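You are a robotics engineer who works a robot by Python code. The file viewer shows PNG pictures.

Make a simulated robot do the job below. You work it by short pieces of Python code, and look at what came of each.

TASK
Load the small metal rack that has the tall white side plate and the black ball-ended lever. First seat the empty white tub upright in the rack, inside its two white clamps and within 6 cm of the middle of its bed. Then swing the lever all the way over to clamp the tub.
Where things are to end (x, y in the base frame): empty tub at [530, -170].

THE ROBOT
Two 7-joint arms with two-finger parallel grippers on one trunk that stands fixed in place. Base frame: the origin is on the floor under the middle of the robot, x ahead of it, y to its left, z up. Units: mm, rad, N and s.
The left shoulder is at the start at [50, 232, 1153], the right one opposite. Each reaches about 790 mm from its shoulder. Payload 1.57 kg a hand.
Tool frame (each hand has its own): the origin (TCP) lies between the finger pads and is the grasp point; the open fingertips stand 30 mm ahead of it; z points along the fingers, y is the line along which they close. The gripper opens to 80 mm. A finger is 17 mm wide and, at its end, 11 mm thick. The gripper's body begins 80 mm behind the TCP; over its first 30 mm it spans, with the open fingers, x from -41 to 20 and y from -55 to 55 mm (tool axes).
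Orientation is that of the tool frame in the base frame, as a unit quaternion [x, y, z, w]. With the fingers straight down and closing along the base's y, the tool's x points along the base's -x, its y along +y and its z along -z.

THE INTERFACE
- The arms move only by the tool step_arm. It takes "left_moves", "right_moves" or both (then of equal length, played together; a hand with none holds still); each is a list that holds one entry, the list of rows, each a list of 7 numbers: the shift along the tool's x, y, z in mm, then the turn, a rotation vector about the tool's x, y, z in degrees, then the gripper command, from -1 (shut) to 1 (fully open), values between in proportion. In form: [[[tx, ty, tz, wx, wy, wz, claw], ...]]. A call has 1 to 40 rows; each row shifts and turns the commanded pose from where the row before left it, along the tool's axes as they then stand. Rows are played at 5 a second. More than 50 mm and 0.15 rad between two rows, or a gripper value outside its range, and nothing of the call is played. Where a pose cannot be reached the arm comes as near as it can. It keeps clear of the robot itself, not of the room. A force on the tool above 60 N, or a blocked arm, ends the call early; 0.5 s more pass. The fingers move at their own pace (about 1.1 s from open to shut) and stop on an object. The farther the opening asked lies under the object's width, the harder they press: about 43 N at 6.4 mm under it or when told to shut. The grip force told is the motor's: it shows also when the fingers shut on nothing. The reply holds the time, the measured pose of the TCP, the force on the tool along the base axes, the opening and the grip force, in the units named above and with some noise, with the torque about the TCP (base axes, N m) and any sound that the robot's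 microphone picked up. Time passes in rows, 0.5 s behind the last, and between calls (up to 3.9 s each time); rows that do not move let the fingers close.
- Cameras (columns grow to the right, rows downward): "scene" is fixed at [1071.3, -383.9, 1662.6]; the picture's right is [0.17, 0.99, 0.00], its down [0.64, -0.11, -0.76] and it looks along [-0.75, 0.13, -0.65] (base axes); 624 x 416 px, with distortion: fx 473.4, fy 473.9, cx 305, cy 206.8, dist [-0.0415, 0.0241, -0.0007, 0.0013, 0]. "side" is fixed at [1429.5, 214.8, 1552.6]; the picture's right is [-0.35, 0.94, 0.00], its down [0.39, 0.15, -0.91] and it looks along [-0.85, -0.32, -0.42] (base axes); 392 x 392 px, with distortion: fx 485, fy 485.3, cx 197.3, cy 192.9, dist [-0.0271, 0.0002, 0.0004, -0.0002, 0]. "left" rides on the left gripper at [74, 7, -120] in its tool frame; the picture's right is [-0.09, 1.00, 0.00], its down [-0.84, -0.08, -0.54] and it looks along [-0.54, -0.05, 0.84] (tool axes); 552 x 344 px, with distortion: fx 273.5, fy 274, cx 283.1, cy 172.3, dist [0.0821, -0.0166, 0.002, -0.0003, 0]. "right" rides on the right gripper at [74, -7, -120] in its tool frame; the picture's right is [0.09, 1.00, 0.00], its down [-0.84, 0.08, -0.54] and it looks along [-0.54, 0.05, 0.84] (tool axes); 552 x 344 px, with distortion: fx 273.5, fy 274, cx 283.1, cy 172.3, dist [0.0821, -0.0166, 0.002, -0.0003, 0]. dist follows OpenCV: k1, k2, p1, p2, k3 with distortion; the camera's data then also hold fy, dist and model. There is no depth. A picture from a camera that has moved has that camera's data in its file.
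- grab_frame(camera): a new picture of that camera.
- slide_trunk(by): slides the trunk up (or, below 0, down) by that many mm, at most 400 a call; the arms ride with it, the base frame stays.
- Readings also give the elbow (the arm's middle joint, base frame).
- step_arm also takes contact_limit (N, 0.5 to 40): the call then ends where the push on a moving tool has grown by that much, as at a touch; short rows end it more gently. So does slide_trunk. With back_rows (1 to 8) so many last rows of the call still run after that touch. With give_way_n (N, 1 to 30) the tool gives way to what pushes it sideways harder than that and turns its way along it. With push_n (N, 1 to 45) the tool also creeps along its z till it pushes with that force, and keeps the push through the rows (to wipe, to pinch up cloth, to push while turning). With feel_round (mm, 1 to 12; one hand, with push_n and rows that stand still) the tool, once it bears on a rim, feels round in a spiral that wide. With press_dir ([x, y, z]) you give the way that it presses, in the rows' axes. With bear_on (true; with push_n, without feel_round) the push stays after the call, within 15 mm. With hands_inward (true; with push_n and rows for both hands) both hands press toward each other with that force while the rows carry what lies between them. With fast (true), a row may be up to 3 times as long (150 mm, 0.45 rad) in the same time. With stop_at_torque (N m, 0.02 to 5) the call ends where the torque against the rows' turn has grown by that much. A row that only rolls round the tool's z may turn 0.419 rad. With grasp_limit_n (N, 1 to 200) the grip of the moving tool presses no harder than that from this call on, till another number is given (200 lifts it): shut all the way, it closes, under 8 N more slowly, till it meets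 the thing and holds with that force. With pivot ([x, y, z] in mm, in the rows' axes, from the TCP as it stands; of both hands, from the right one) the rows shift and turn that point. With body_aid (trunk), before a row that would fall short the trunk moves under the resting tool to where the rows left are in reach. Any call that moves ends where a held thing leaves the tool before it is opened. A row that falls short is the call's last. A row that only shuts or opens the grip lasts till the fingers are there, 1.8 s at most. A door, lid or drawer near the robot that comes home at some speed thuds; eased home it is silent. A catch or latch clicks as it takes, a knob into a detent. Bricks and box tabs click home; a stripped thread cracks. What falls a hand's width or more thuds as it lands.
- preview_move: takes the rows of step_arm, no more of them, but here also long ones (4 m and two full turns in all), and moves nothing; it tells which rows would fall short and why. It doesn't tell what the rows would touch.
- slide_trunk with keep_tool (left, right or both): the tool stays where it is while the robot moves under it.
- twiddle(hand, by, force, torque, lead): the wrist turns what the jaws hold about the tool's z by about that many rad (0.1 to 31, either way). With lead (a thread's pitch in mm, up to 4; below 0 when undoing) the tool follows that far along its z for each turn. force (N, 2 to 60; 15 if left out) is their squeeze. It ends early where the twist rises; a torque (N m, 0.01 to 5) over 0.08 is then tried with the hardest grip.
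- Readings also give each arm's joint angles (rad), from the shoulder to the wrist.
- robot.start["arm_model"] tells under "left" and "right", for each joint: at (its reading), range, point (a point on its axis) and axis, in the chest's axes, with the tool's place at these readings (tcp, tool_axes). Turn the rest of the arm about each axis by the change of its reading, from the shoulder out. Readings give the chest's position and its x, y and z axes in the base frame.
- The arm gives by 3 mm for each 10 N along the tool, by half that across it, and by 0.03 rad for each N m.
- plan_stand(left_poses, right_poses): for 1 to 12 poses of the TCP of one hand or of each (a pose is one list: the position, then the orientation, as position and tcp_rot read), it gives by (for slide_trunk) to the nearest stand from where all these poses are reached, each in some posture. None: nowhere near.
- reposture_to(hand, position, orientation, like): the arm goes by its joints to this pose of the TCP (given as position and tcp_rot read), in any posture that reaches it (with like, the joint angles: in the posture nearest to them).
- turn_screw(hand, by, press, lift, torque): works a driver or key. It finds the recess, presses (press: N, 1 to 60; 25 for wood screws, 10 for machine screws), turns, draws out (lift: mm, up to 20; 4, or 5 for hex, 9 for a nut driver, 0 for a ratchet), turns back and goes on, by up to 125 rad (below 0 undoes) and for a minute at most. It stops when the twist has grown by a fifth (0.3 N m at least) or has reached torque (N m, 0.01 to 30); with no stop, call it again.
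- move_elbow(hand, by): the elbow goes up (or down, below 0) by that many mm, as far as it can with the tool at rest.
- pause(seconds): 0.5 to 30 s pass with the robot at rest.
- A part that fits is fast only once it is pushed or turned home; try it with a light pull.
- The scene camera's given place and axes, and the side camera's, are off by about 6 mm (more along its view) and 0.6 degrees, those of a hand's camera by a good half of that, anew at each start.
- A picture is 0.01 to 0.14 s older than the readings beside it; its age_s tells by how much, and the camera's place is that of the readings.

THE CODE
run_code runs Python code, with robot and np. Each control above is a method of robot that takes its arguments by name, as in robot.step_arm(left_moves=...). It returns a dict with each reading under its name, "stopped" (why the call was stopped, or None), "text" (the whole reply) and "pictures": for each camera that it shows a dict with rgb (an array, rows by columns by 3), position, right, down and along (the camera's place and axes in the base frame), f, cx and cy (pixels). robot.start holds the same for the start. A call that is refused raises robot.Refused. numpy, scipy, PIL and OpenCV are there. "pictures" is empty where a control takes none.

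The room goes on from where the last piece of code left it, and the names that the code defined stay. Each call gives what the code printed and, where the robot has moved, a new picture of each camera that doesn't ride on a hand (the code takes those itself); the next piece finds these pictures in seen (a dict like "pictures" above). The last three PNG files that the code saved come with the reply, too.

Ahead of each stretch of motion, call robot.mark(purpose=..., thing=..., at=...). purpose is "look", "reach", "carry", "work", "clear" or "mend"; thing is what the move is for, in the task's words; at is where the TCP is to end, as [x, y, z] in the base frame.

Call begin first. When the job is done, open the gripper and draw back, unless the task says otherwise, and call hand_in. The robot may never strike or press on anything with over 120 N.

Request:
begin()

```text
The code runs in /workdir/runs/start0.
t: 0.0
left_position: [404.7, 65.9, 1153.1]
left_tcp_rot: [0.0, 1.0, 0.0, 0.0]
left_contact_force: [-0.8, -0.4, -0.1]
left_ft_torque: [0.0, 0.0, -0.02]
left_opening: 79.9
left_finger_force: 0.0
left_joint angles: [1.847, 0.326, -1.216, 1.534, -1.299, 2.011, -1.826]
left_elbow: [320.0, 311.5, 1238.2]
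right_position: [383.7, -277.7, 1172.6]
right_tcp_rot: [0.002, 1.0, 0.0, 0.0]
right_contact_force: [-0.4, -0.2, 0.3]
right_ft_torque: [0.02, 0.0, 0.02]
right_opening: 80.0
right_finger_force: 0.0
right_joint angles: [2.14, 0.955, -1.525, 1.721, -1.138, 2.011, -2.267]
right_elbow: [205.9, -461.2, 1253.8]
trunk travel left (down, up): [-321.0, 121.0]
chest position: [0.4, -0.1, 1152.0]
chest axes: [[1.0, 0.0, 0.0], [0.0, 1.0, 0.0], [0.0, 0.0, 1.0]]
at 0 s; pictures: scene, side
```

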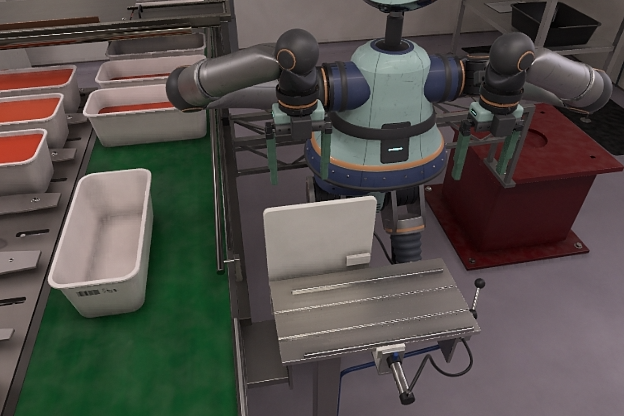

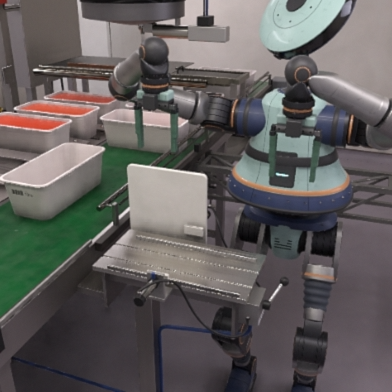

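```python
from PIL import Image
import cv2, json
print(robot.start.keys())
print(robot.start['arm_model'])
P={}
for c in ['scene','side','left','right']:
    r=robot.grab_frame(camera=c)
    P[c]=r['pictures'][c]
    print(c,{k:v for k,v in P[c].items() if k!='rgb'})
def save(p,name,box=None,s=2):
    im=Image.fromarray(np.asarray(p['rgb']).astype(np.uint8))
    if box: im=im.crop(box)
    im=im.resize((int(im.width*s),int(im.height*s)),Image.BICUBIC)
    im.save(name)
save(P['scene'],'scene.png',s=2.5)
save(P['left'],'left.png',s=2.5)
save(P['right'],'right.png',s=2.5)
print(r['text'])
```

```text
dict_keys(['stopped', 'text', 't', 'left_position', 'left_tcp_rot', 'left_contact_force', 'left_ft_torque', 'left_opening', 'left_finger_force', 'left_joint angles', 'left_elbow', 'right_position', 'right_tcp_rot', 'right_contact_force', 'right_ft_torque', 'right_opening', 'right_finger_force', 'right_joint angles', 'right_elbow', 'trunk travel left (down, up)', 'chest position', 'chest axes', 'pictures', 'arm_model'])
{'left': {'at': [1.84708, 0.32655, -1.21632, 1.53362, -1.29905, 2.00992, -1.82596], 'range': [[-1.15192, 2.96706], [-0.40143, 2.56563], [-2.56563, 2.56563], [0.03491, 2.51327], [-2.86234, 2.86234], [-2.00713, 2.00713], [-3.00197, 3.00197]], 'point': [[50.0, 167.7, 0.0], [50.0, 232.1, 0.0], [130.5, 260.4, 22.8], [322.3, 308.8, 84.4], [361.2, 236.0, 128.1], [405.4, 66.2, 210.5], [405.4, 66.2, 155.5]], 'axis': [[0.0, -1.0, 0.0], [-0.2728, 0.0, 0.9621], [-0.9112, -0.3207, -0.2584], [0.3629, -0.3287, -0.8719], [-0.2284, 0.8758, -0.4252], [0.9677, 0.2523, -0.0001], [0.0001, 0.0001, 1.0]], 'slides': [False, False, False, False, False, False, False], 'tcp': [405.4, 66.2, 0.5], 'tool_axes': [[-1.0, 0.0001, 0.0001], [0.0001, 1.0, -0.0001], [-0.0001, -0.0001, -1.0]]}, 'right':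 {'at': [2.1403, 0.95417, -1.52577, 1.72055, -1.13795, 2.00992, -2.26753], 'range': [[-1.15192, 2.96706], [-0.40143, 2.56563], [-2.56563, 2.56563], [0.03491, 2.51327], [-2.86234, 2.86234], [-2.00713, 2.00713], [-3.00197, 3.00197]], 'point': [[50.0, -167.7, 0.0], [50.0, -232.1, 0.0], [93.0, -304.2, 27.5], [206.7, -460.8, 101.4], [271.4, -412.0, 147.8], [384.2, -277.7, 230.2], [384.2, -277.7, 175.2]], 'axis': [[0.0, -1.0, 0.0], [0.5392, 0.0, -0.8422], [0.487, -0.8159, 0.3118], [-0.5696, -0.026, 0.8215], [0.5821, 0.6929, 0.4255], [-0.7657, 0.6432, 0.0001], [0.0001, 0.0003, -1.0]], 'slides': [False, False, False, False, False, False, False], 'tcp': [384.2, -277.7, 20.2], 'tool_axes': [[-1.0, 0.0019, -0.0001], [0.0019, 1.0, 0.0003], [0.0001, 0.0003, -1.0]]}}
scene {'position': array([1071.3, -383.9, 1662.6]), 'right': array([0.1677, 0.9858, 0.    ]), 'down': array([ 0.6368, -0.1083, -0.7634]), 'along': array([-0.7526,  0.128 , -0.6459]), 'f': 473.4, 'cx': 305.0, 'cy': 206.8, 'fy': 473.9, 'dist': array([-0.0415,  0.0241, -0.0007,  0.0013,  0.    ]), 'model': 'radial', 'age_s': 0.055}
side {'position': array([1429.5,  214.8, 1552.6]), 'right': array([-0.354 ,  0.9352,  0.    ]), 'down': array([ 0.3926,  0.1486, -0.9076]), 'along': array([-0.8488, -0.3213, -0.4198]), 'f': 485.0, 'cx': 197.3, 'cy': 192.9, 'fy': 485.3, 'dist': array([-0.0271,  0.0002,  0.0004, -0.0002,  0.    ]), 'model': 'radial', 'age_s': 0.048}
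left {'position': array([ 331.5,   73.5, 1273.7]), 'right': array([ 9.330e-02,  9.956e-01, -3.000e-04]), 'down': array([ 0.8362, -0.0782,  0.5428]), 'along': array([ 0.5405, -0.0509, -0.8398]), 'f': 273.5, 'cx': 283.1, 'cy': 172.3, 'fy': 274.0, 'dist': array([ 0.0821, -0.0166,  0.002 , -0.0003,  0.    ]), 'model': 'radial', 'age_s': 0.047}
right {'position': array([ 311.3, -284. , 1293.4]), 'right': array([-9.050e-02,  9.959e-01,  4.000e-04]), 'down': array([0.837 , 0.0758, 0.5419]), 'along': array([ 0.5397,  0.0494, -0.8404]), 'f': 273.5, 'cx': 283.1, 'cy': 172.3, 'fy': 274.0, 'dist': array([ 0.0821, -0.0166,  0.002 , -0.0003,  0.    ]), 'model': 'radial', 'age_s': 0.044}
taken
at 0 s; pictures: scene.png, left.png, right.png
```

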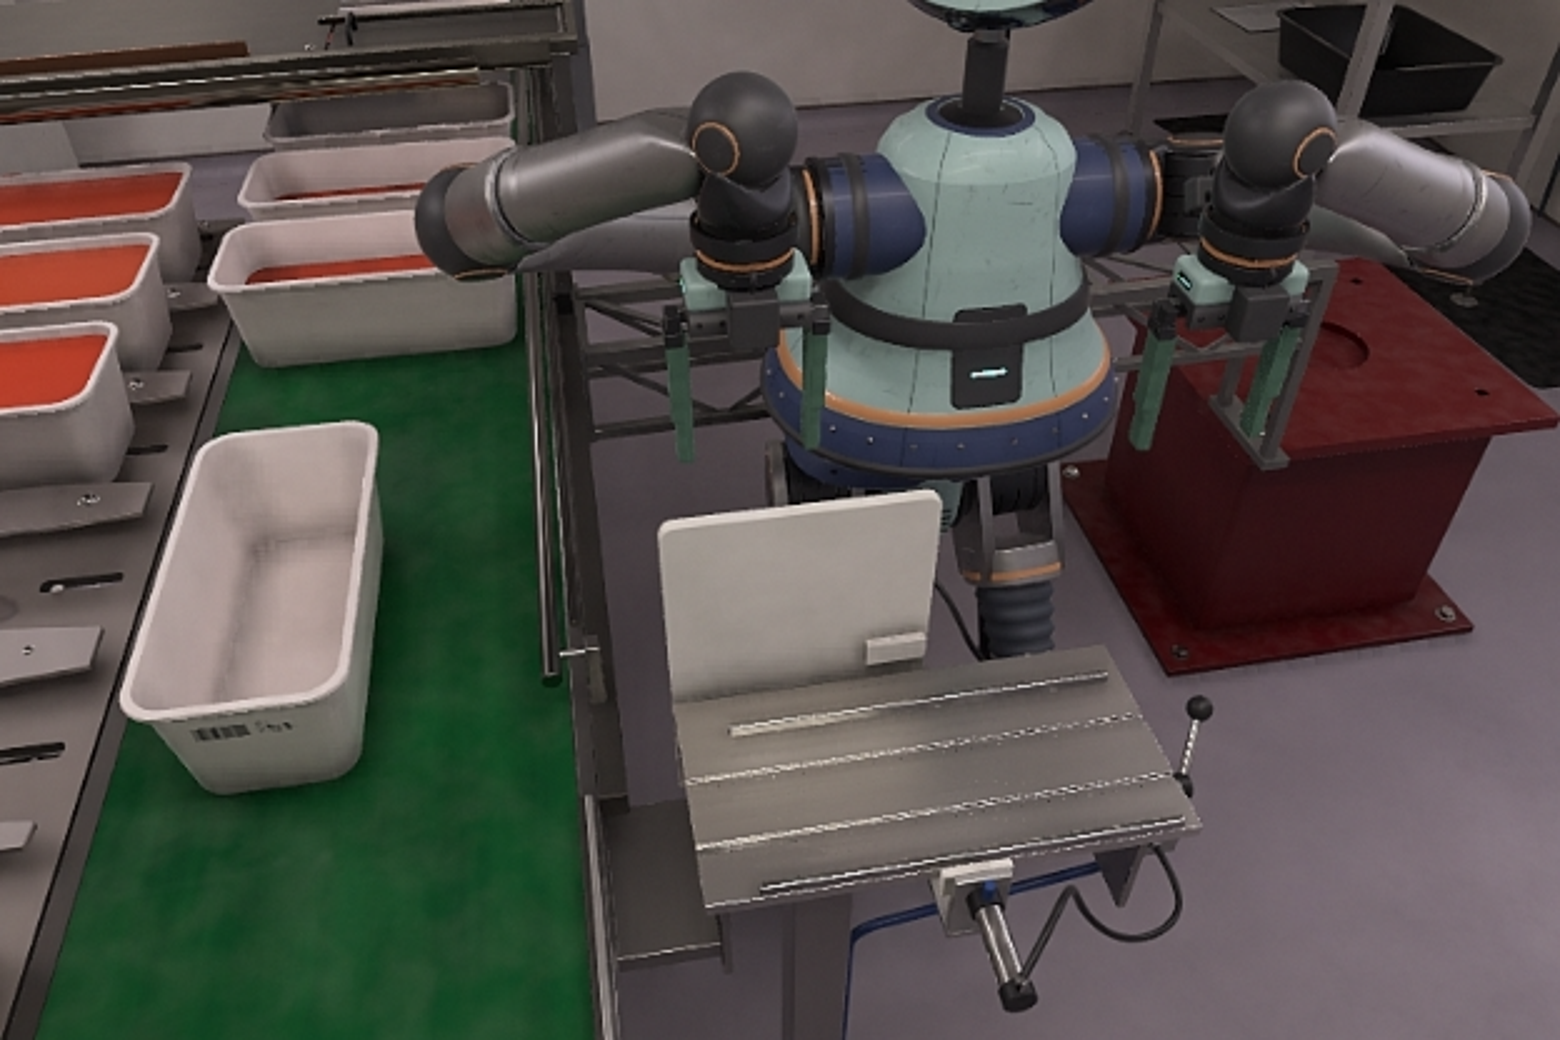

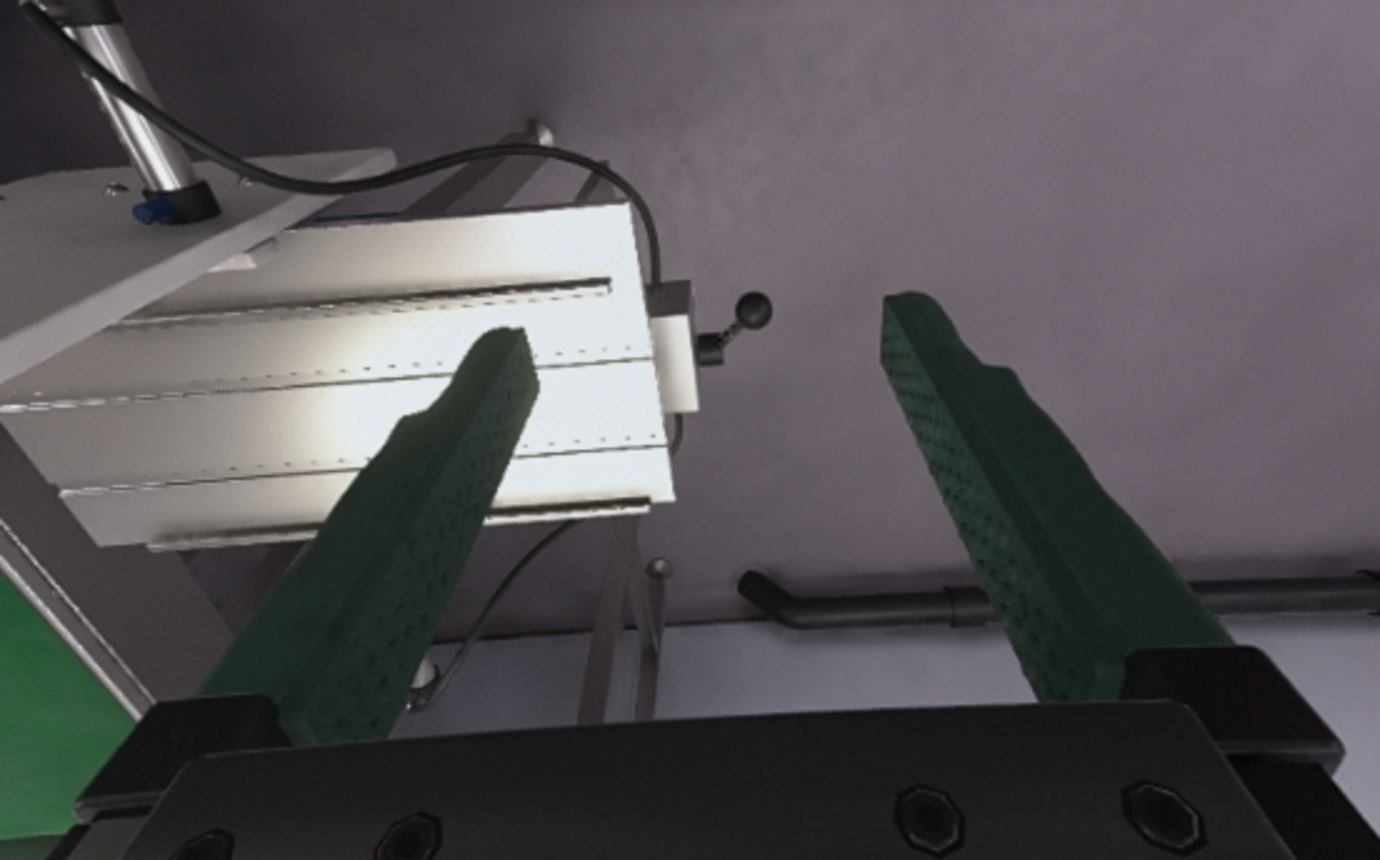

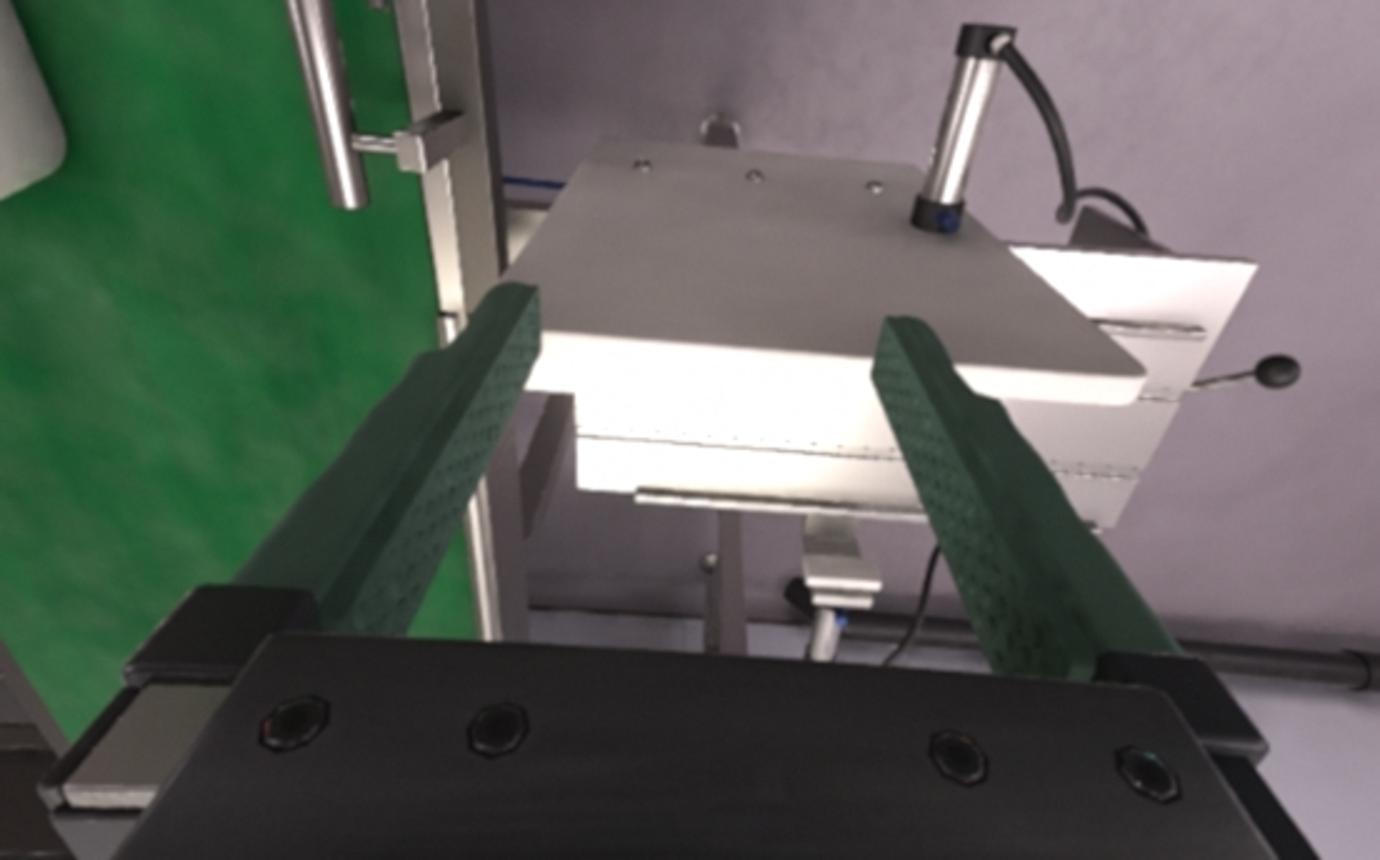

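```python
def avg(c,n=6):
    L=[robot.grab_frame(camera=c)['pictures'][c] for i in range(n)]
    p=dict(L[-1]); p['rgb']=np.mean([np.asarray(l['rgb'],float) for l in L],0)
    for k in ['position','right','down','along']:
        p[k]=np.mean([l[k] for l in L],0)
    return p
for c in ['scene','side','left','right']: P[c]=avg(c)
from PIL import ImageDraw
def zoom(p,name,box,s=6,pts=None,gain=1.0,step=10,lines=None):
    a=np.clip(np.asarray(p['rgb'],float)*gain,0,255).astype(np.uint8)
    im=Image.fromarray(a).crop(box); im=im.resize((im.width*s,im.height*s),Image.BICUBIC)
    d=ImageDraw.Draw(im)
    for x in range((box[0]+step-1)//step*step,box[2],step):
        X=(x-box[0]+.5)*s; d.line([(X,0),(X,8)],fill='yellow'); d.text((X-8,9),str(x),fill='yellow')
        for y in range((box[1]+step-1)//step*step,box[3],step):
            Y=(y-box[1]+.5)*s; d.ellipse([X-1,Y-1,X+1,Y+1],fill='cyan')
    for y in range((box[1]+step-1)//step*step,box[3],step):
        Y=(y-box[1]+.5)*s; d.line([(0,Y),(8,Y)],fill='yellow'); d.text((10,Y-5),str(y),fill='yellow')
    T=lambda q:((q[0]-box[0]+.5)*s,(q[1]-box[1]+.5)*s)
    if pts is not None:
        for q in pts:
            X,Y=T(q); d.ellipse([X-3,Y-3,X+3,Y+3],outline='red')
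    if lines is not None:
        for l in lines:
            d.line([T(q) for q in l],fill='red')
    im.save(name)
zoom(P['scene'],'a.png',(250,180,500,416),5)
zoom(P['side'],'b.png',(80,150,300,340),6)
zoom(P['side'],'c.png',(0,110,140,240),8)
```

```text
at 0 s; pictures: a.png, b.png, c.png
```

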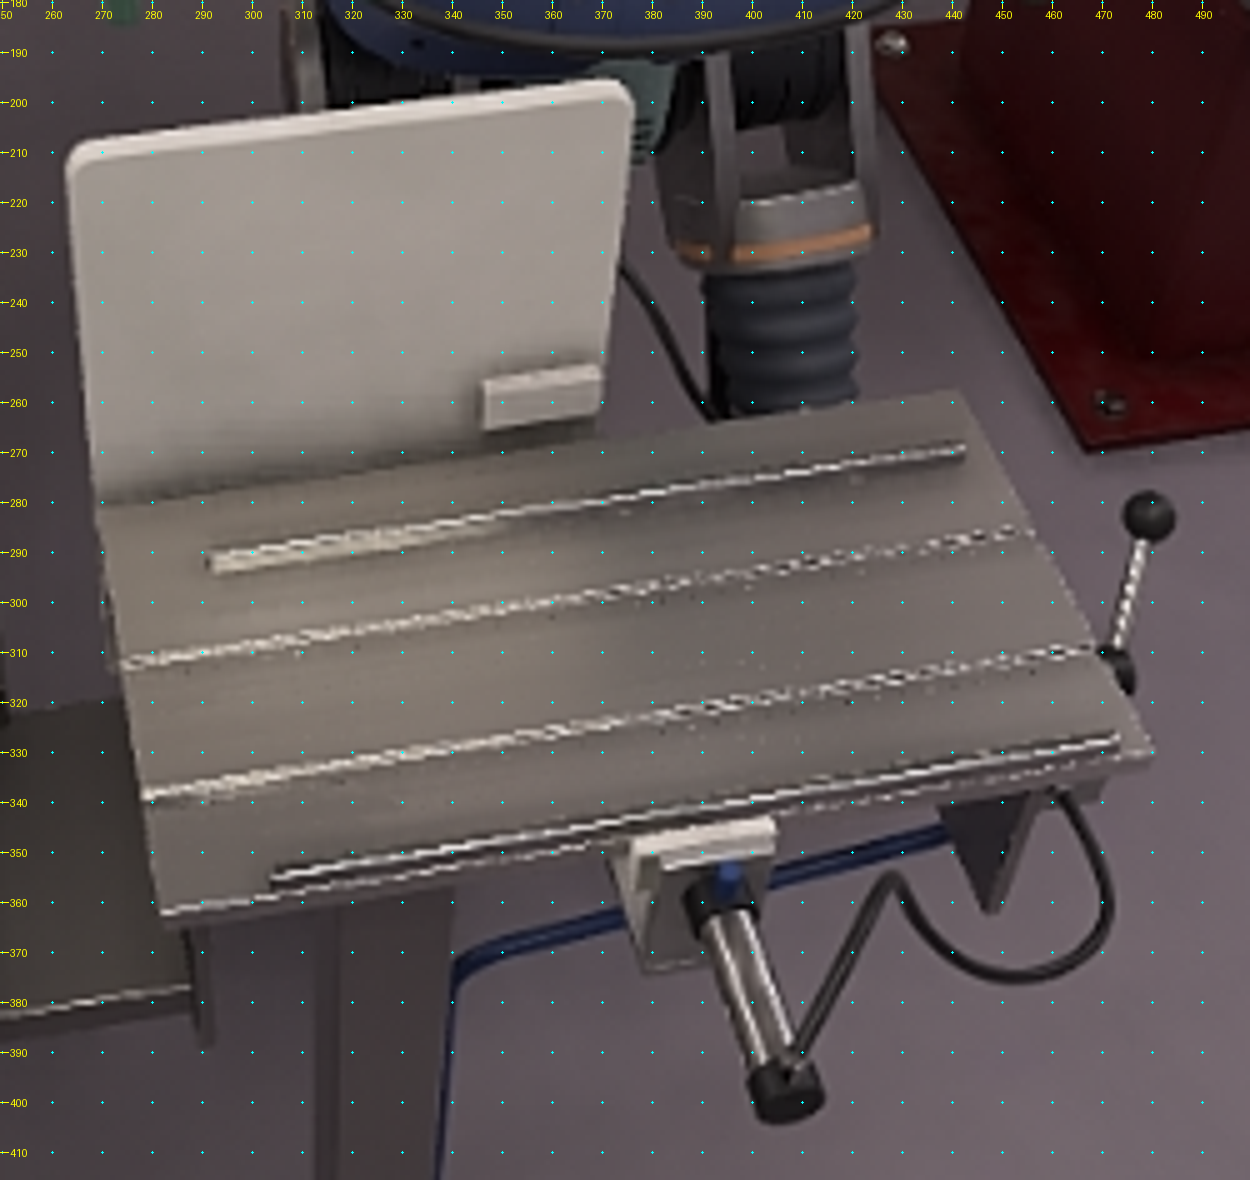

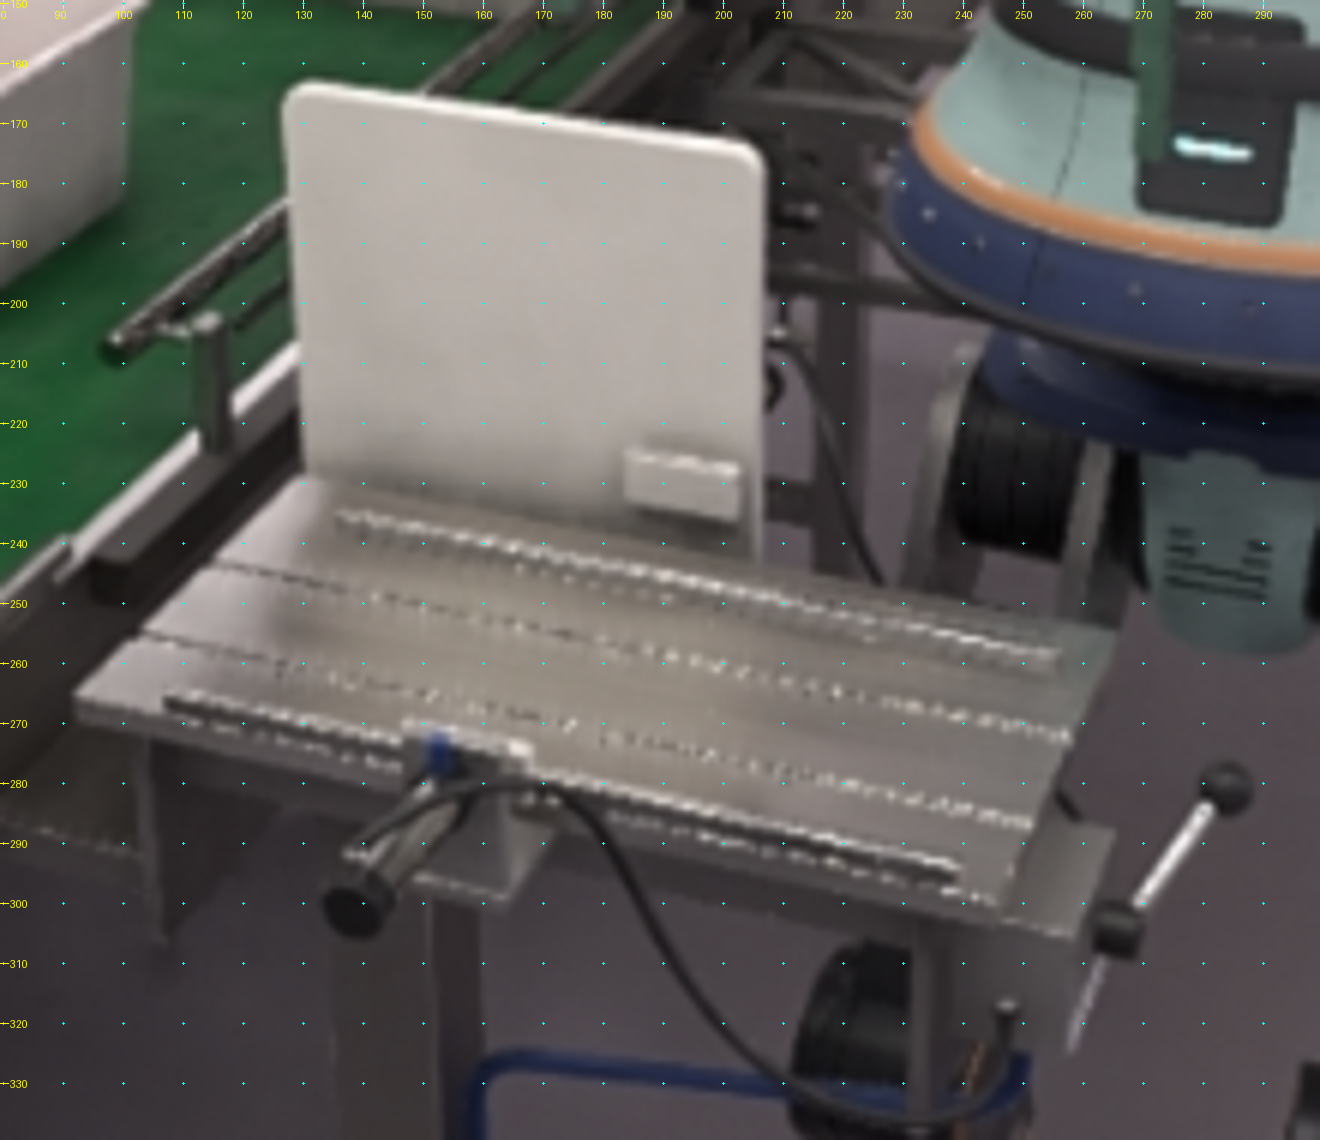

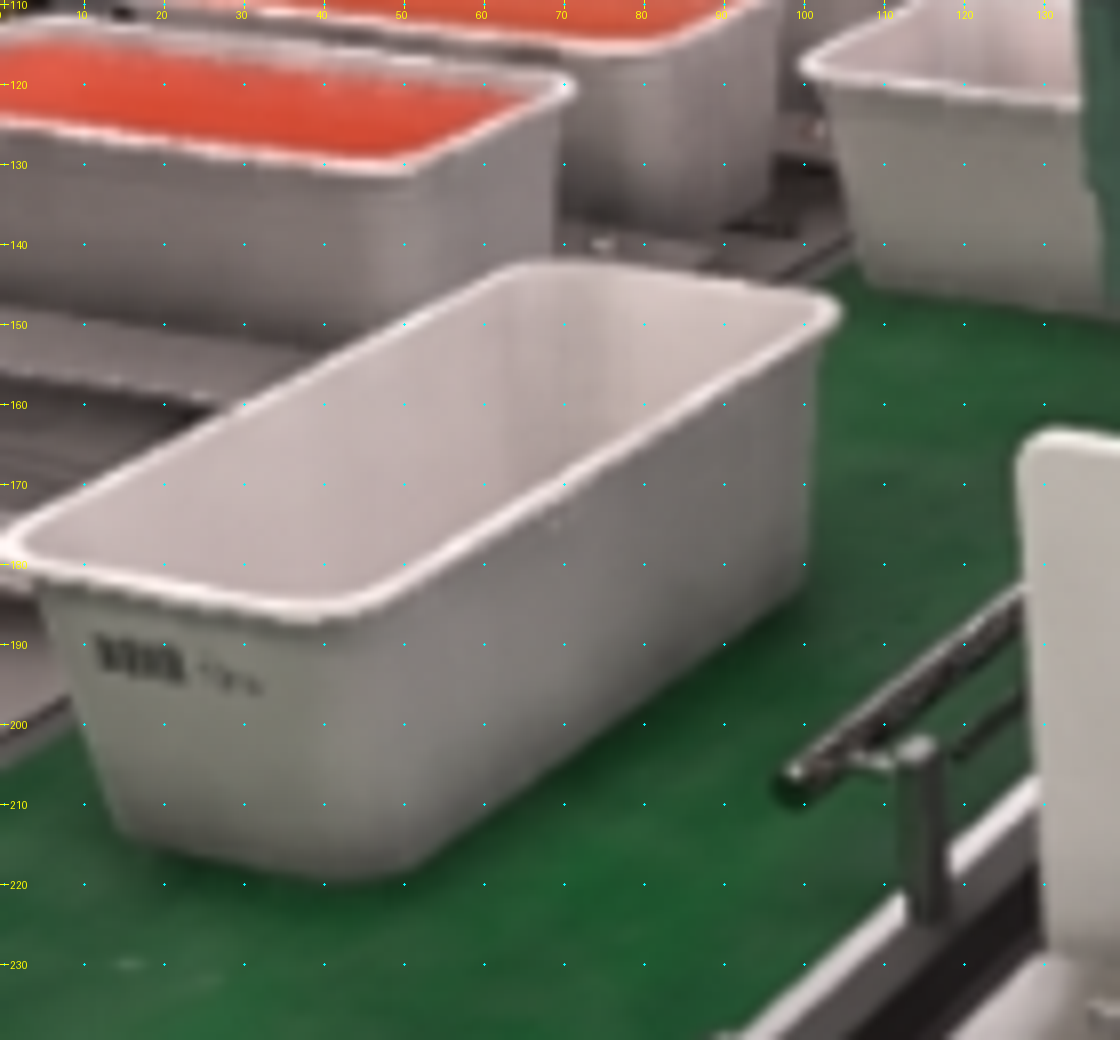

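```python
zoom(P['scene'],'a.png',(30,150,180,330),7)
zoom(P['left'],'b.png',(200,60,330,220),8)
zoom(P['right'],'c.png',(180,0,552,280),4,step=20)
```

```text
at 0 s; pictures: a.png, b.png, c.png
```

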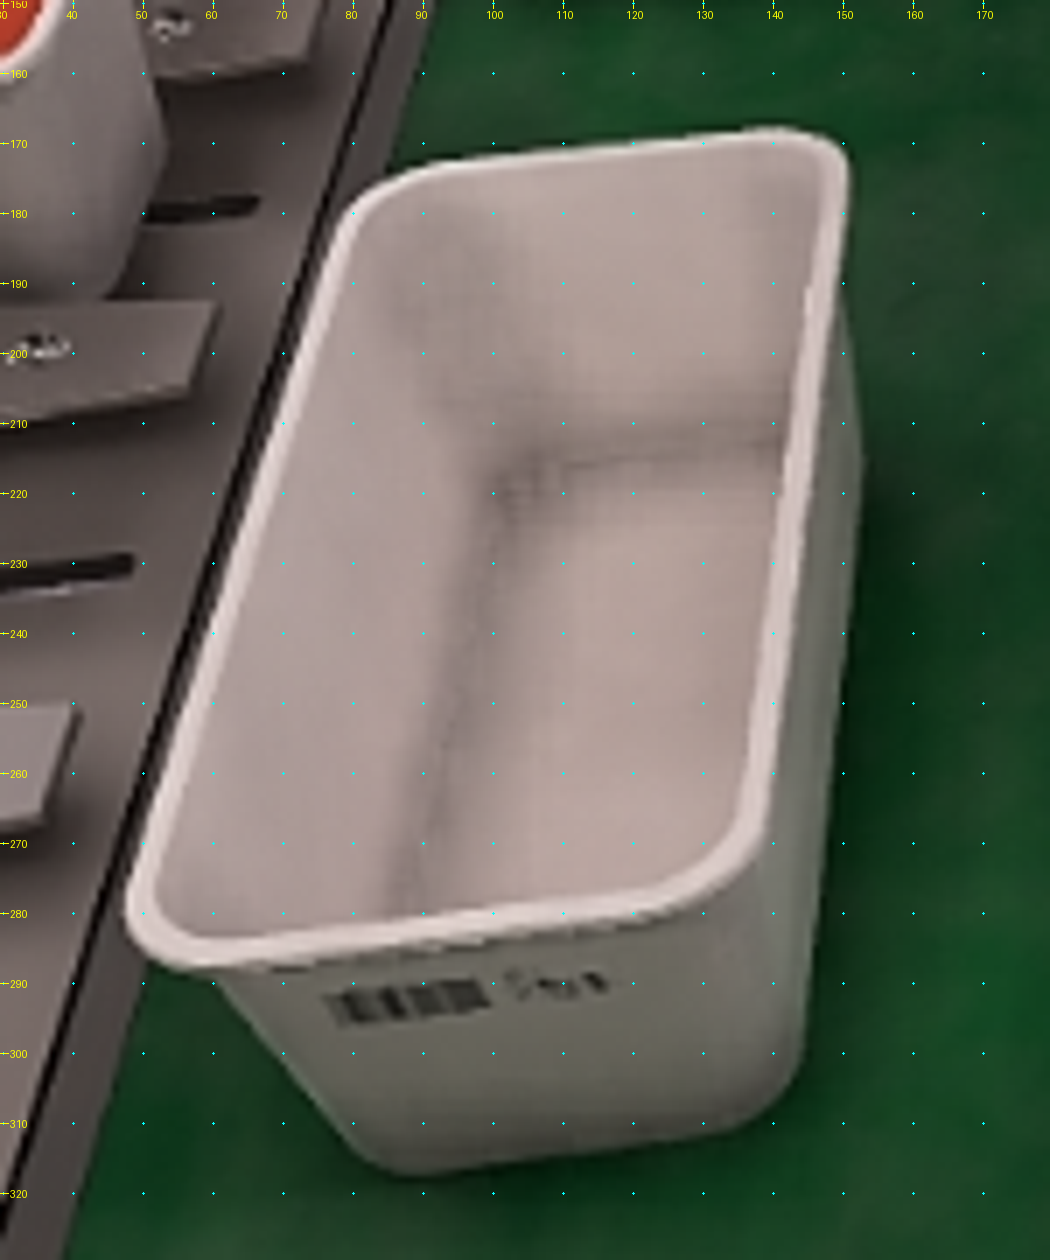

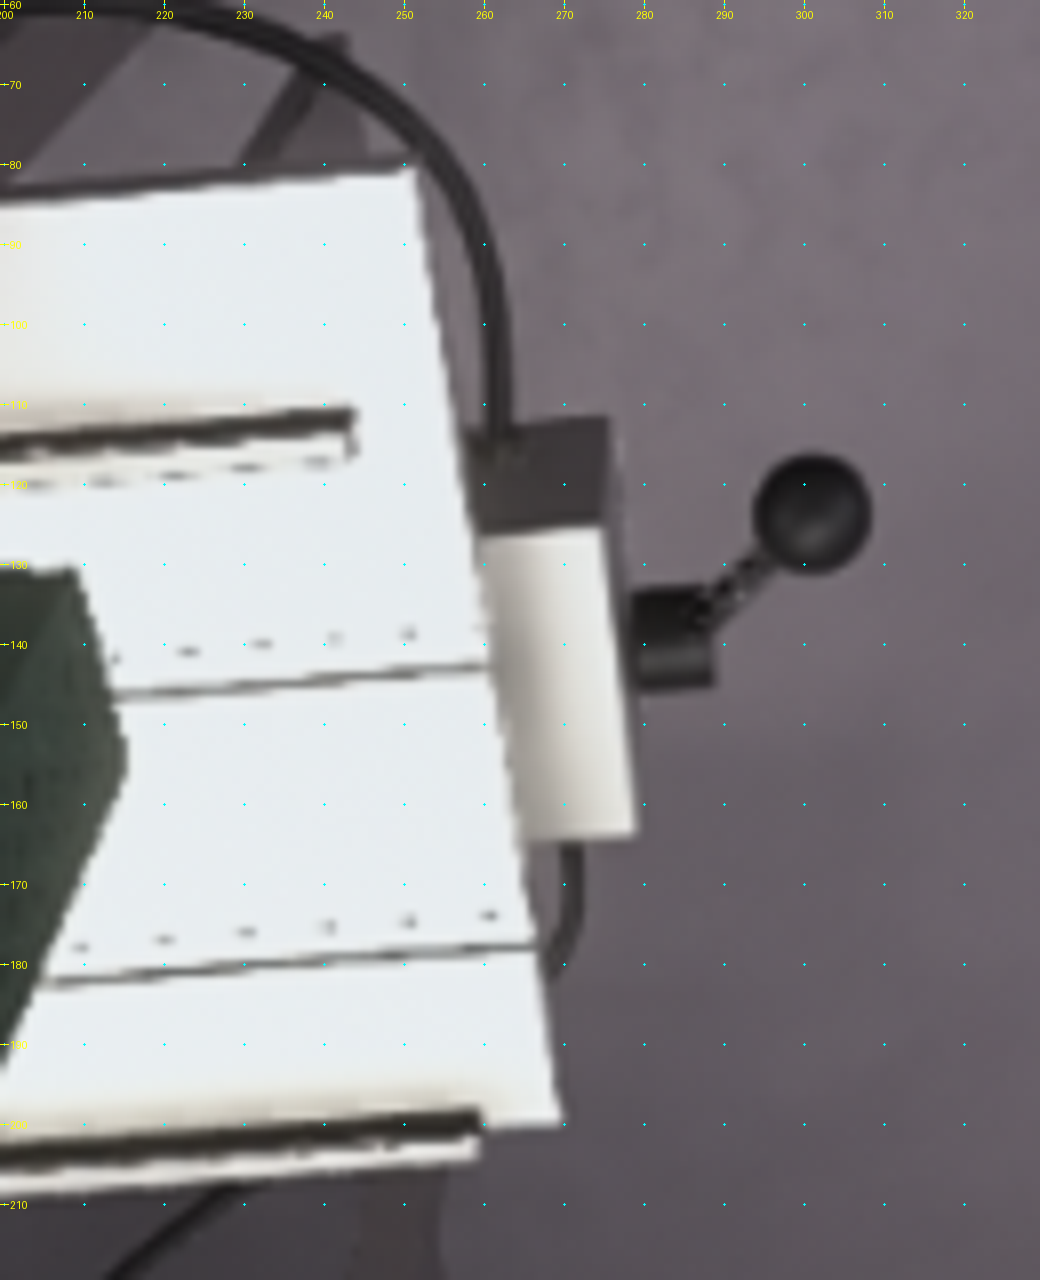

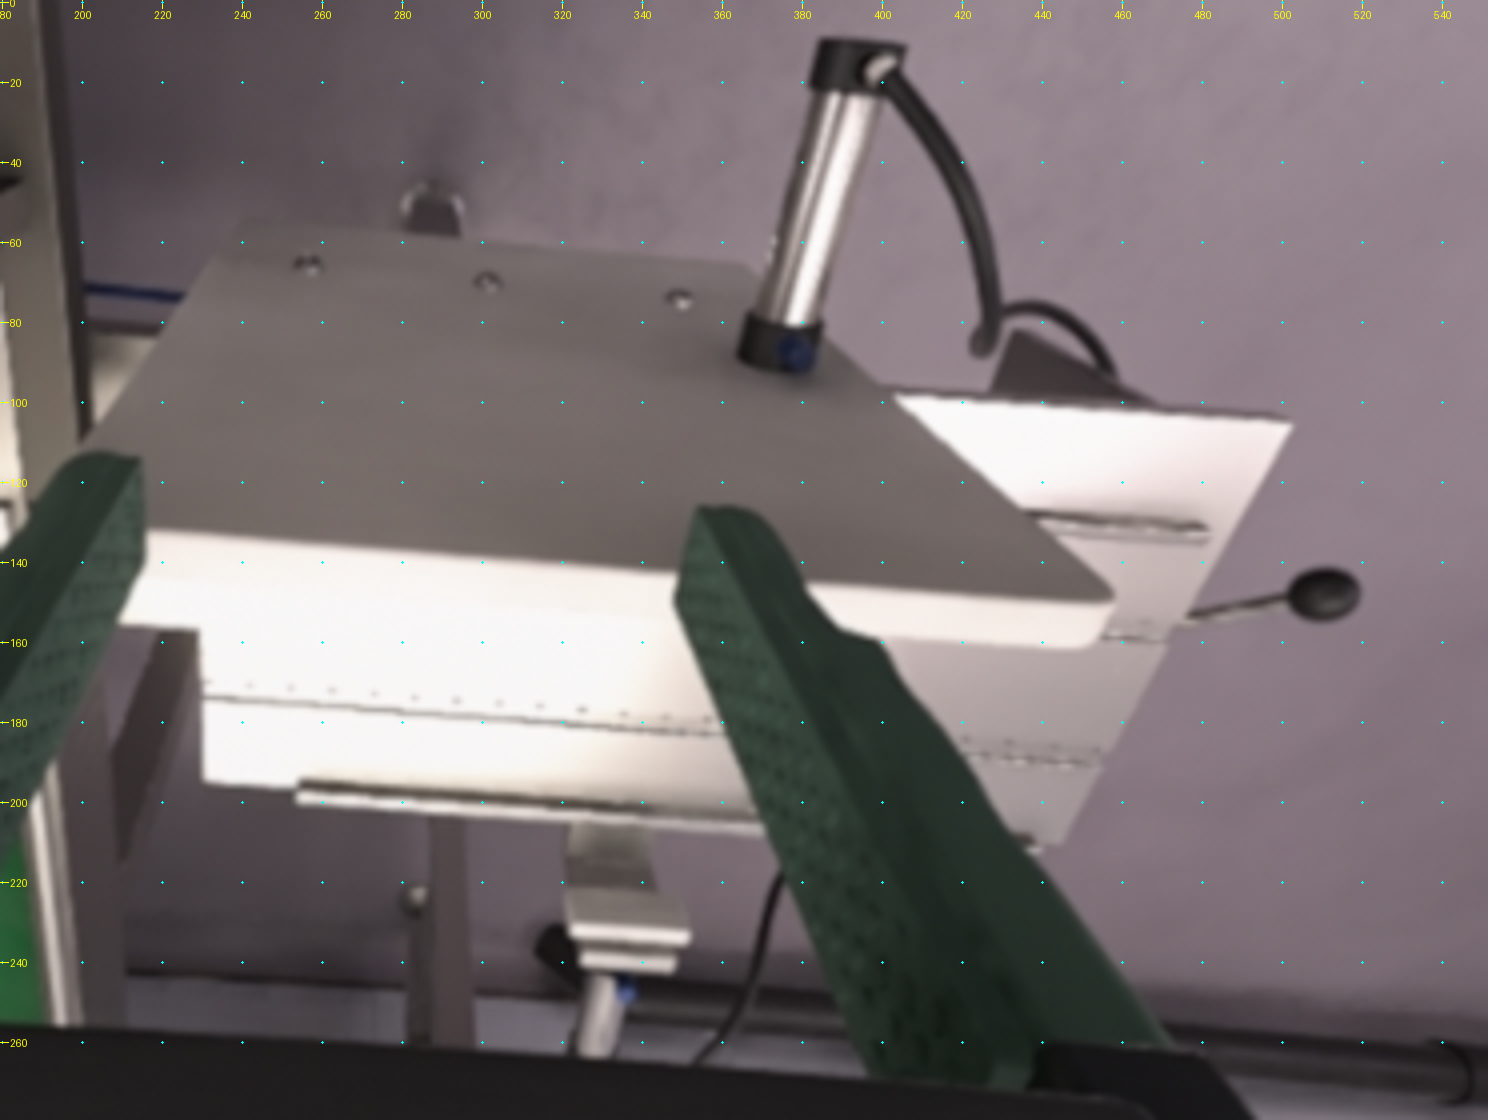

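```python
from scipy.spatial.transform import Rotation as R, Slerp
from scipy.optimize import least_squares
def KD(p): return np.array([[p['f'],0,p['cx']],[0,p['fy'],p['cy']],[0,0,1.]]),np.array(p['dist'],float)
def CR(p):
    M=np.array([p['right'],p['down'],p['along']],float); U,_,V=np.linalg.svd(M); return U@V
def proj(p,X):
    X=np.atleast_2d(np.array(X,float)); c=(X-p['position'])@CR(p).T
    K,D=KD(p); return cv2.projectPoints(c,np.zeros(3),np.zeros(3),K,D)[0].reshape(-1,2)
def ray(p,uv):
    K,D=KD(p); n=cv2.undistortPoints(np.array([[uv]],float),K,D)[0,0]
    d=CR(p).T@np.array([n[0],n[1],1]); return np.array(p['position'],float),d/np.linalg.norm(d)
def onz(p,uv,z,ax=2):
    o,d=ray(p,uv); return o+d*(z-o[ax])/d[ax]
def tri(obs,C=None):
    C=C or P; A=np.zeros((3,3));b=np.zeros(3)
    for c,uv in obs.items():
        o,d=ray(C[c],uv); M=np.eye(3)-np.outer(d,d); A+=M;b+=M@o
    return np.linalg.solve(A,b)
OBS={
'ball':{'scene':(479.3,282.8),'side':(283.7,280.8),'left':(301,123.7),'right':(510.5,148)},
'bed_nl':{'scene':(441.5,257.5),'side':(265.5,254.7),'left':(251.3,80.5),'right':(502.8,105.5)},
'bed_fl':{'scene':(480,330),'side':(245.5,300),'left':(269.6,200),'right':(444.5,210.5)},
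'bed_fr':{'scene':(282,362),'side':(92,265),'right':(230,194.7),'left':(39.5,217.5)},
'railn_l':{'scene':(442.5,269.3),'side':(256,258.5),'left':(243.5,114),'right':(481.5,133)},
'railf_l':{'scene':(473.3,327),'side':(238.5,293.7),'left':(259.3,202.5)},
'railf_r':{'scene':(304,354.8),'side':(107,264.7),'right':(253.5,198.5)},
'blue':{'scene':(395.5,353.5),'side':(152.3,273),'right':(336,247.5)},
'guide_end':{'side':(98.5,207.5),'scene':(219.8,271.3),'right':(139.7,81)},
}
np.set_printoptions(precision=1,suppress=True,linewidth=150)
for k,o in OBS.items():
    X=tri(o); print(k,X,{c:(proj(P[c],X)[0]-uv) for c,uv in o.items()})
S=robot.start
def Tof(r,h): return np.array(r[h+'_position'],float),R.from_quat(r[h+'_tcp_rot'])
tips=[]
for h in ['right','left']:
    p,q=Tof(S,h)
    for sy in (-1,1):
        for sx in (-8.5,8.5):
            for yy in (40,51):
                tips.append(p+q.apply([sx,sy*yy,30]))
zoom(P['scene'],'a.png',(255,100,345,200),10,pts=proj(P['scene'],tips))
zoom(P['scene'],'b.png',(440,100,530,200),10,pts=proj(P['scene'],tips))
zoom(P['side'],'c.png',(120,100,330,190),7,pts=proj(P['side'],tips))
```

```text
ball [489.5  81.6 902.4] {'scene': array([-2., -0.]), 'side': array([ 4.1, -0.3]), 'left': array([-2.1,  0.2]), 'right': array([-3.2,  2. ])}
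bed_nl [420.4  21.8 918.6] {'scene': array([-2.2, -0.1]), 'side': array([ 4.1, -0.2]), 'left': array([-2.3,  1.2]), 'right': array([-3.6,  2. ])}
bed_fl [610.6  22.8 918.3] {'scene': array([-1.8,  0.2]), 'side': array([ 4. , -0.2]), 'left': array([-1.2, -0.8]), 'right': array([-2.6,  2.3])}
bed_fr [ 611.8 -352.3  916.6] {'scene': array([-2.9, -0.2]), 'side': array([3.3, 0.8]), 'right': array([-2.,  2.]), 'left': array([1.6, 0.2])}
railn_l [459.2   6.9 926.9] {'scene': array([-2.2, -0.5]), 'side': array([3.9, 0. ]), 'left': array([-1.5,  0.6]), 'right': array([-4.1,  2.3])}
railf_l [610.7   5.8 929.3] {'scene': array([-2.3,  1.1]), 'side': array([3.4, 0.1]), 'left': array([-1.7,  1.9])}
railf_r [ 610.3 -311.4  925.5] {'scene': array([-2.2,  0.1]), 'side': array([3.5, 1. ]), 'right': array([-2.2,  2.4])}
blue [ 663.8 -166.7  972.9] {'scene': array([-2.4,  0.5]), 'side': array([4.1, 0.5]), 'right': array([-2.6,  2.3])}
guide_end [ 418.1 -447.8  959.6] {'side': array([2.8, 1.1]), 'scene': array([-1.6, -0.2]), 'right': array([-3.8,  2.9])}
at 0 s; pictures: a.png, b.png, c.png
```

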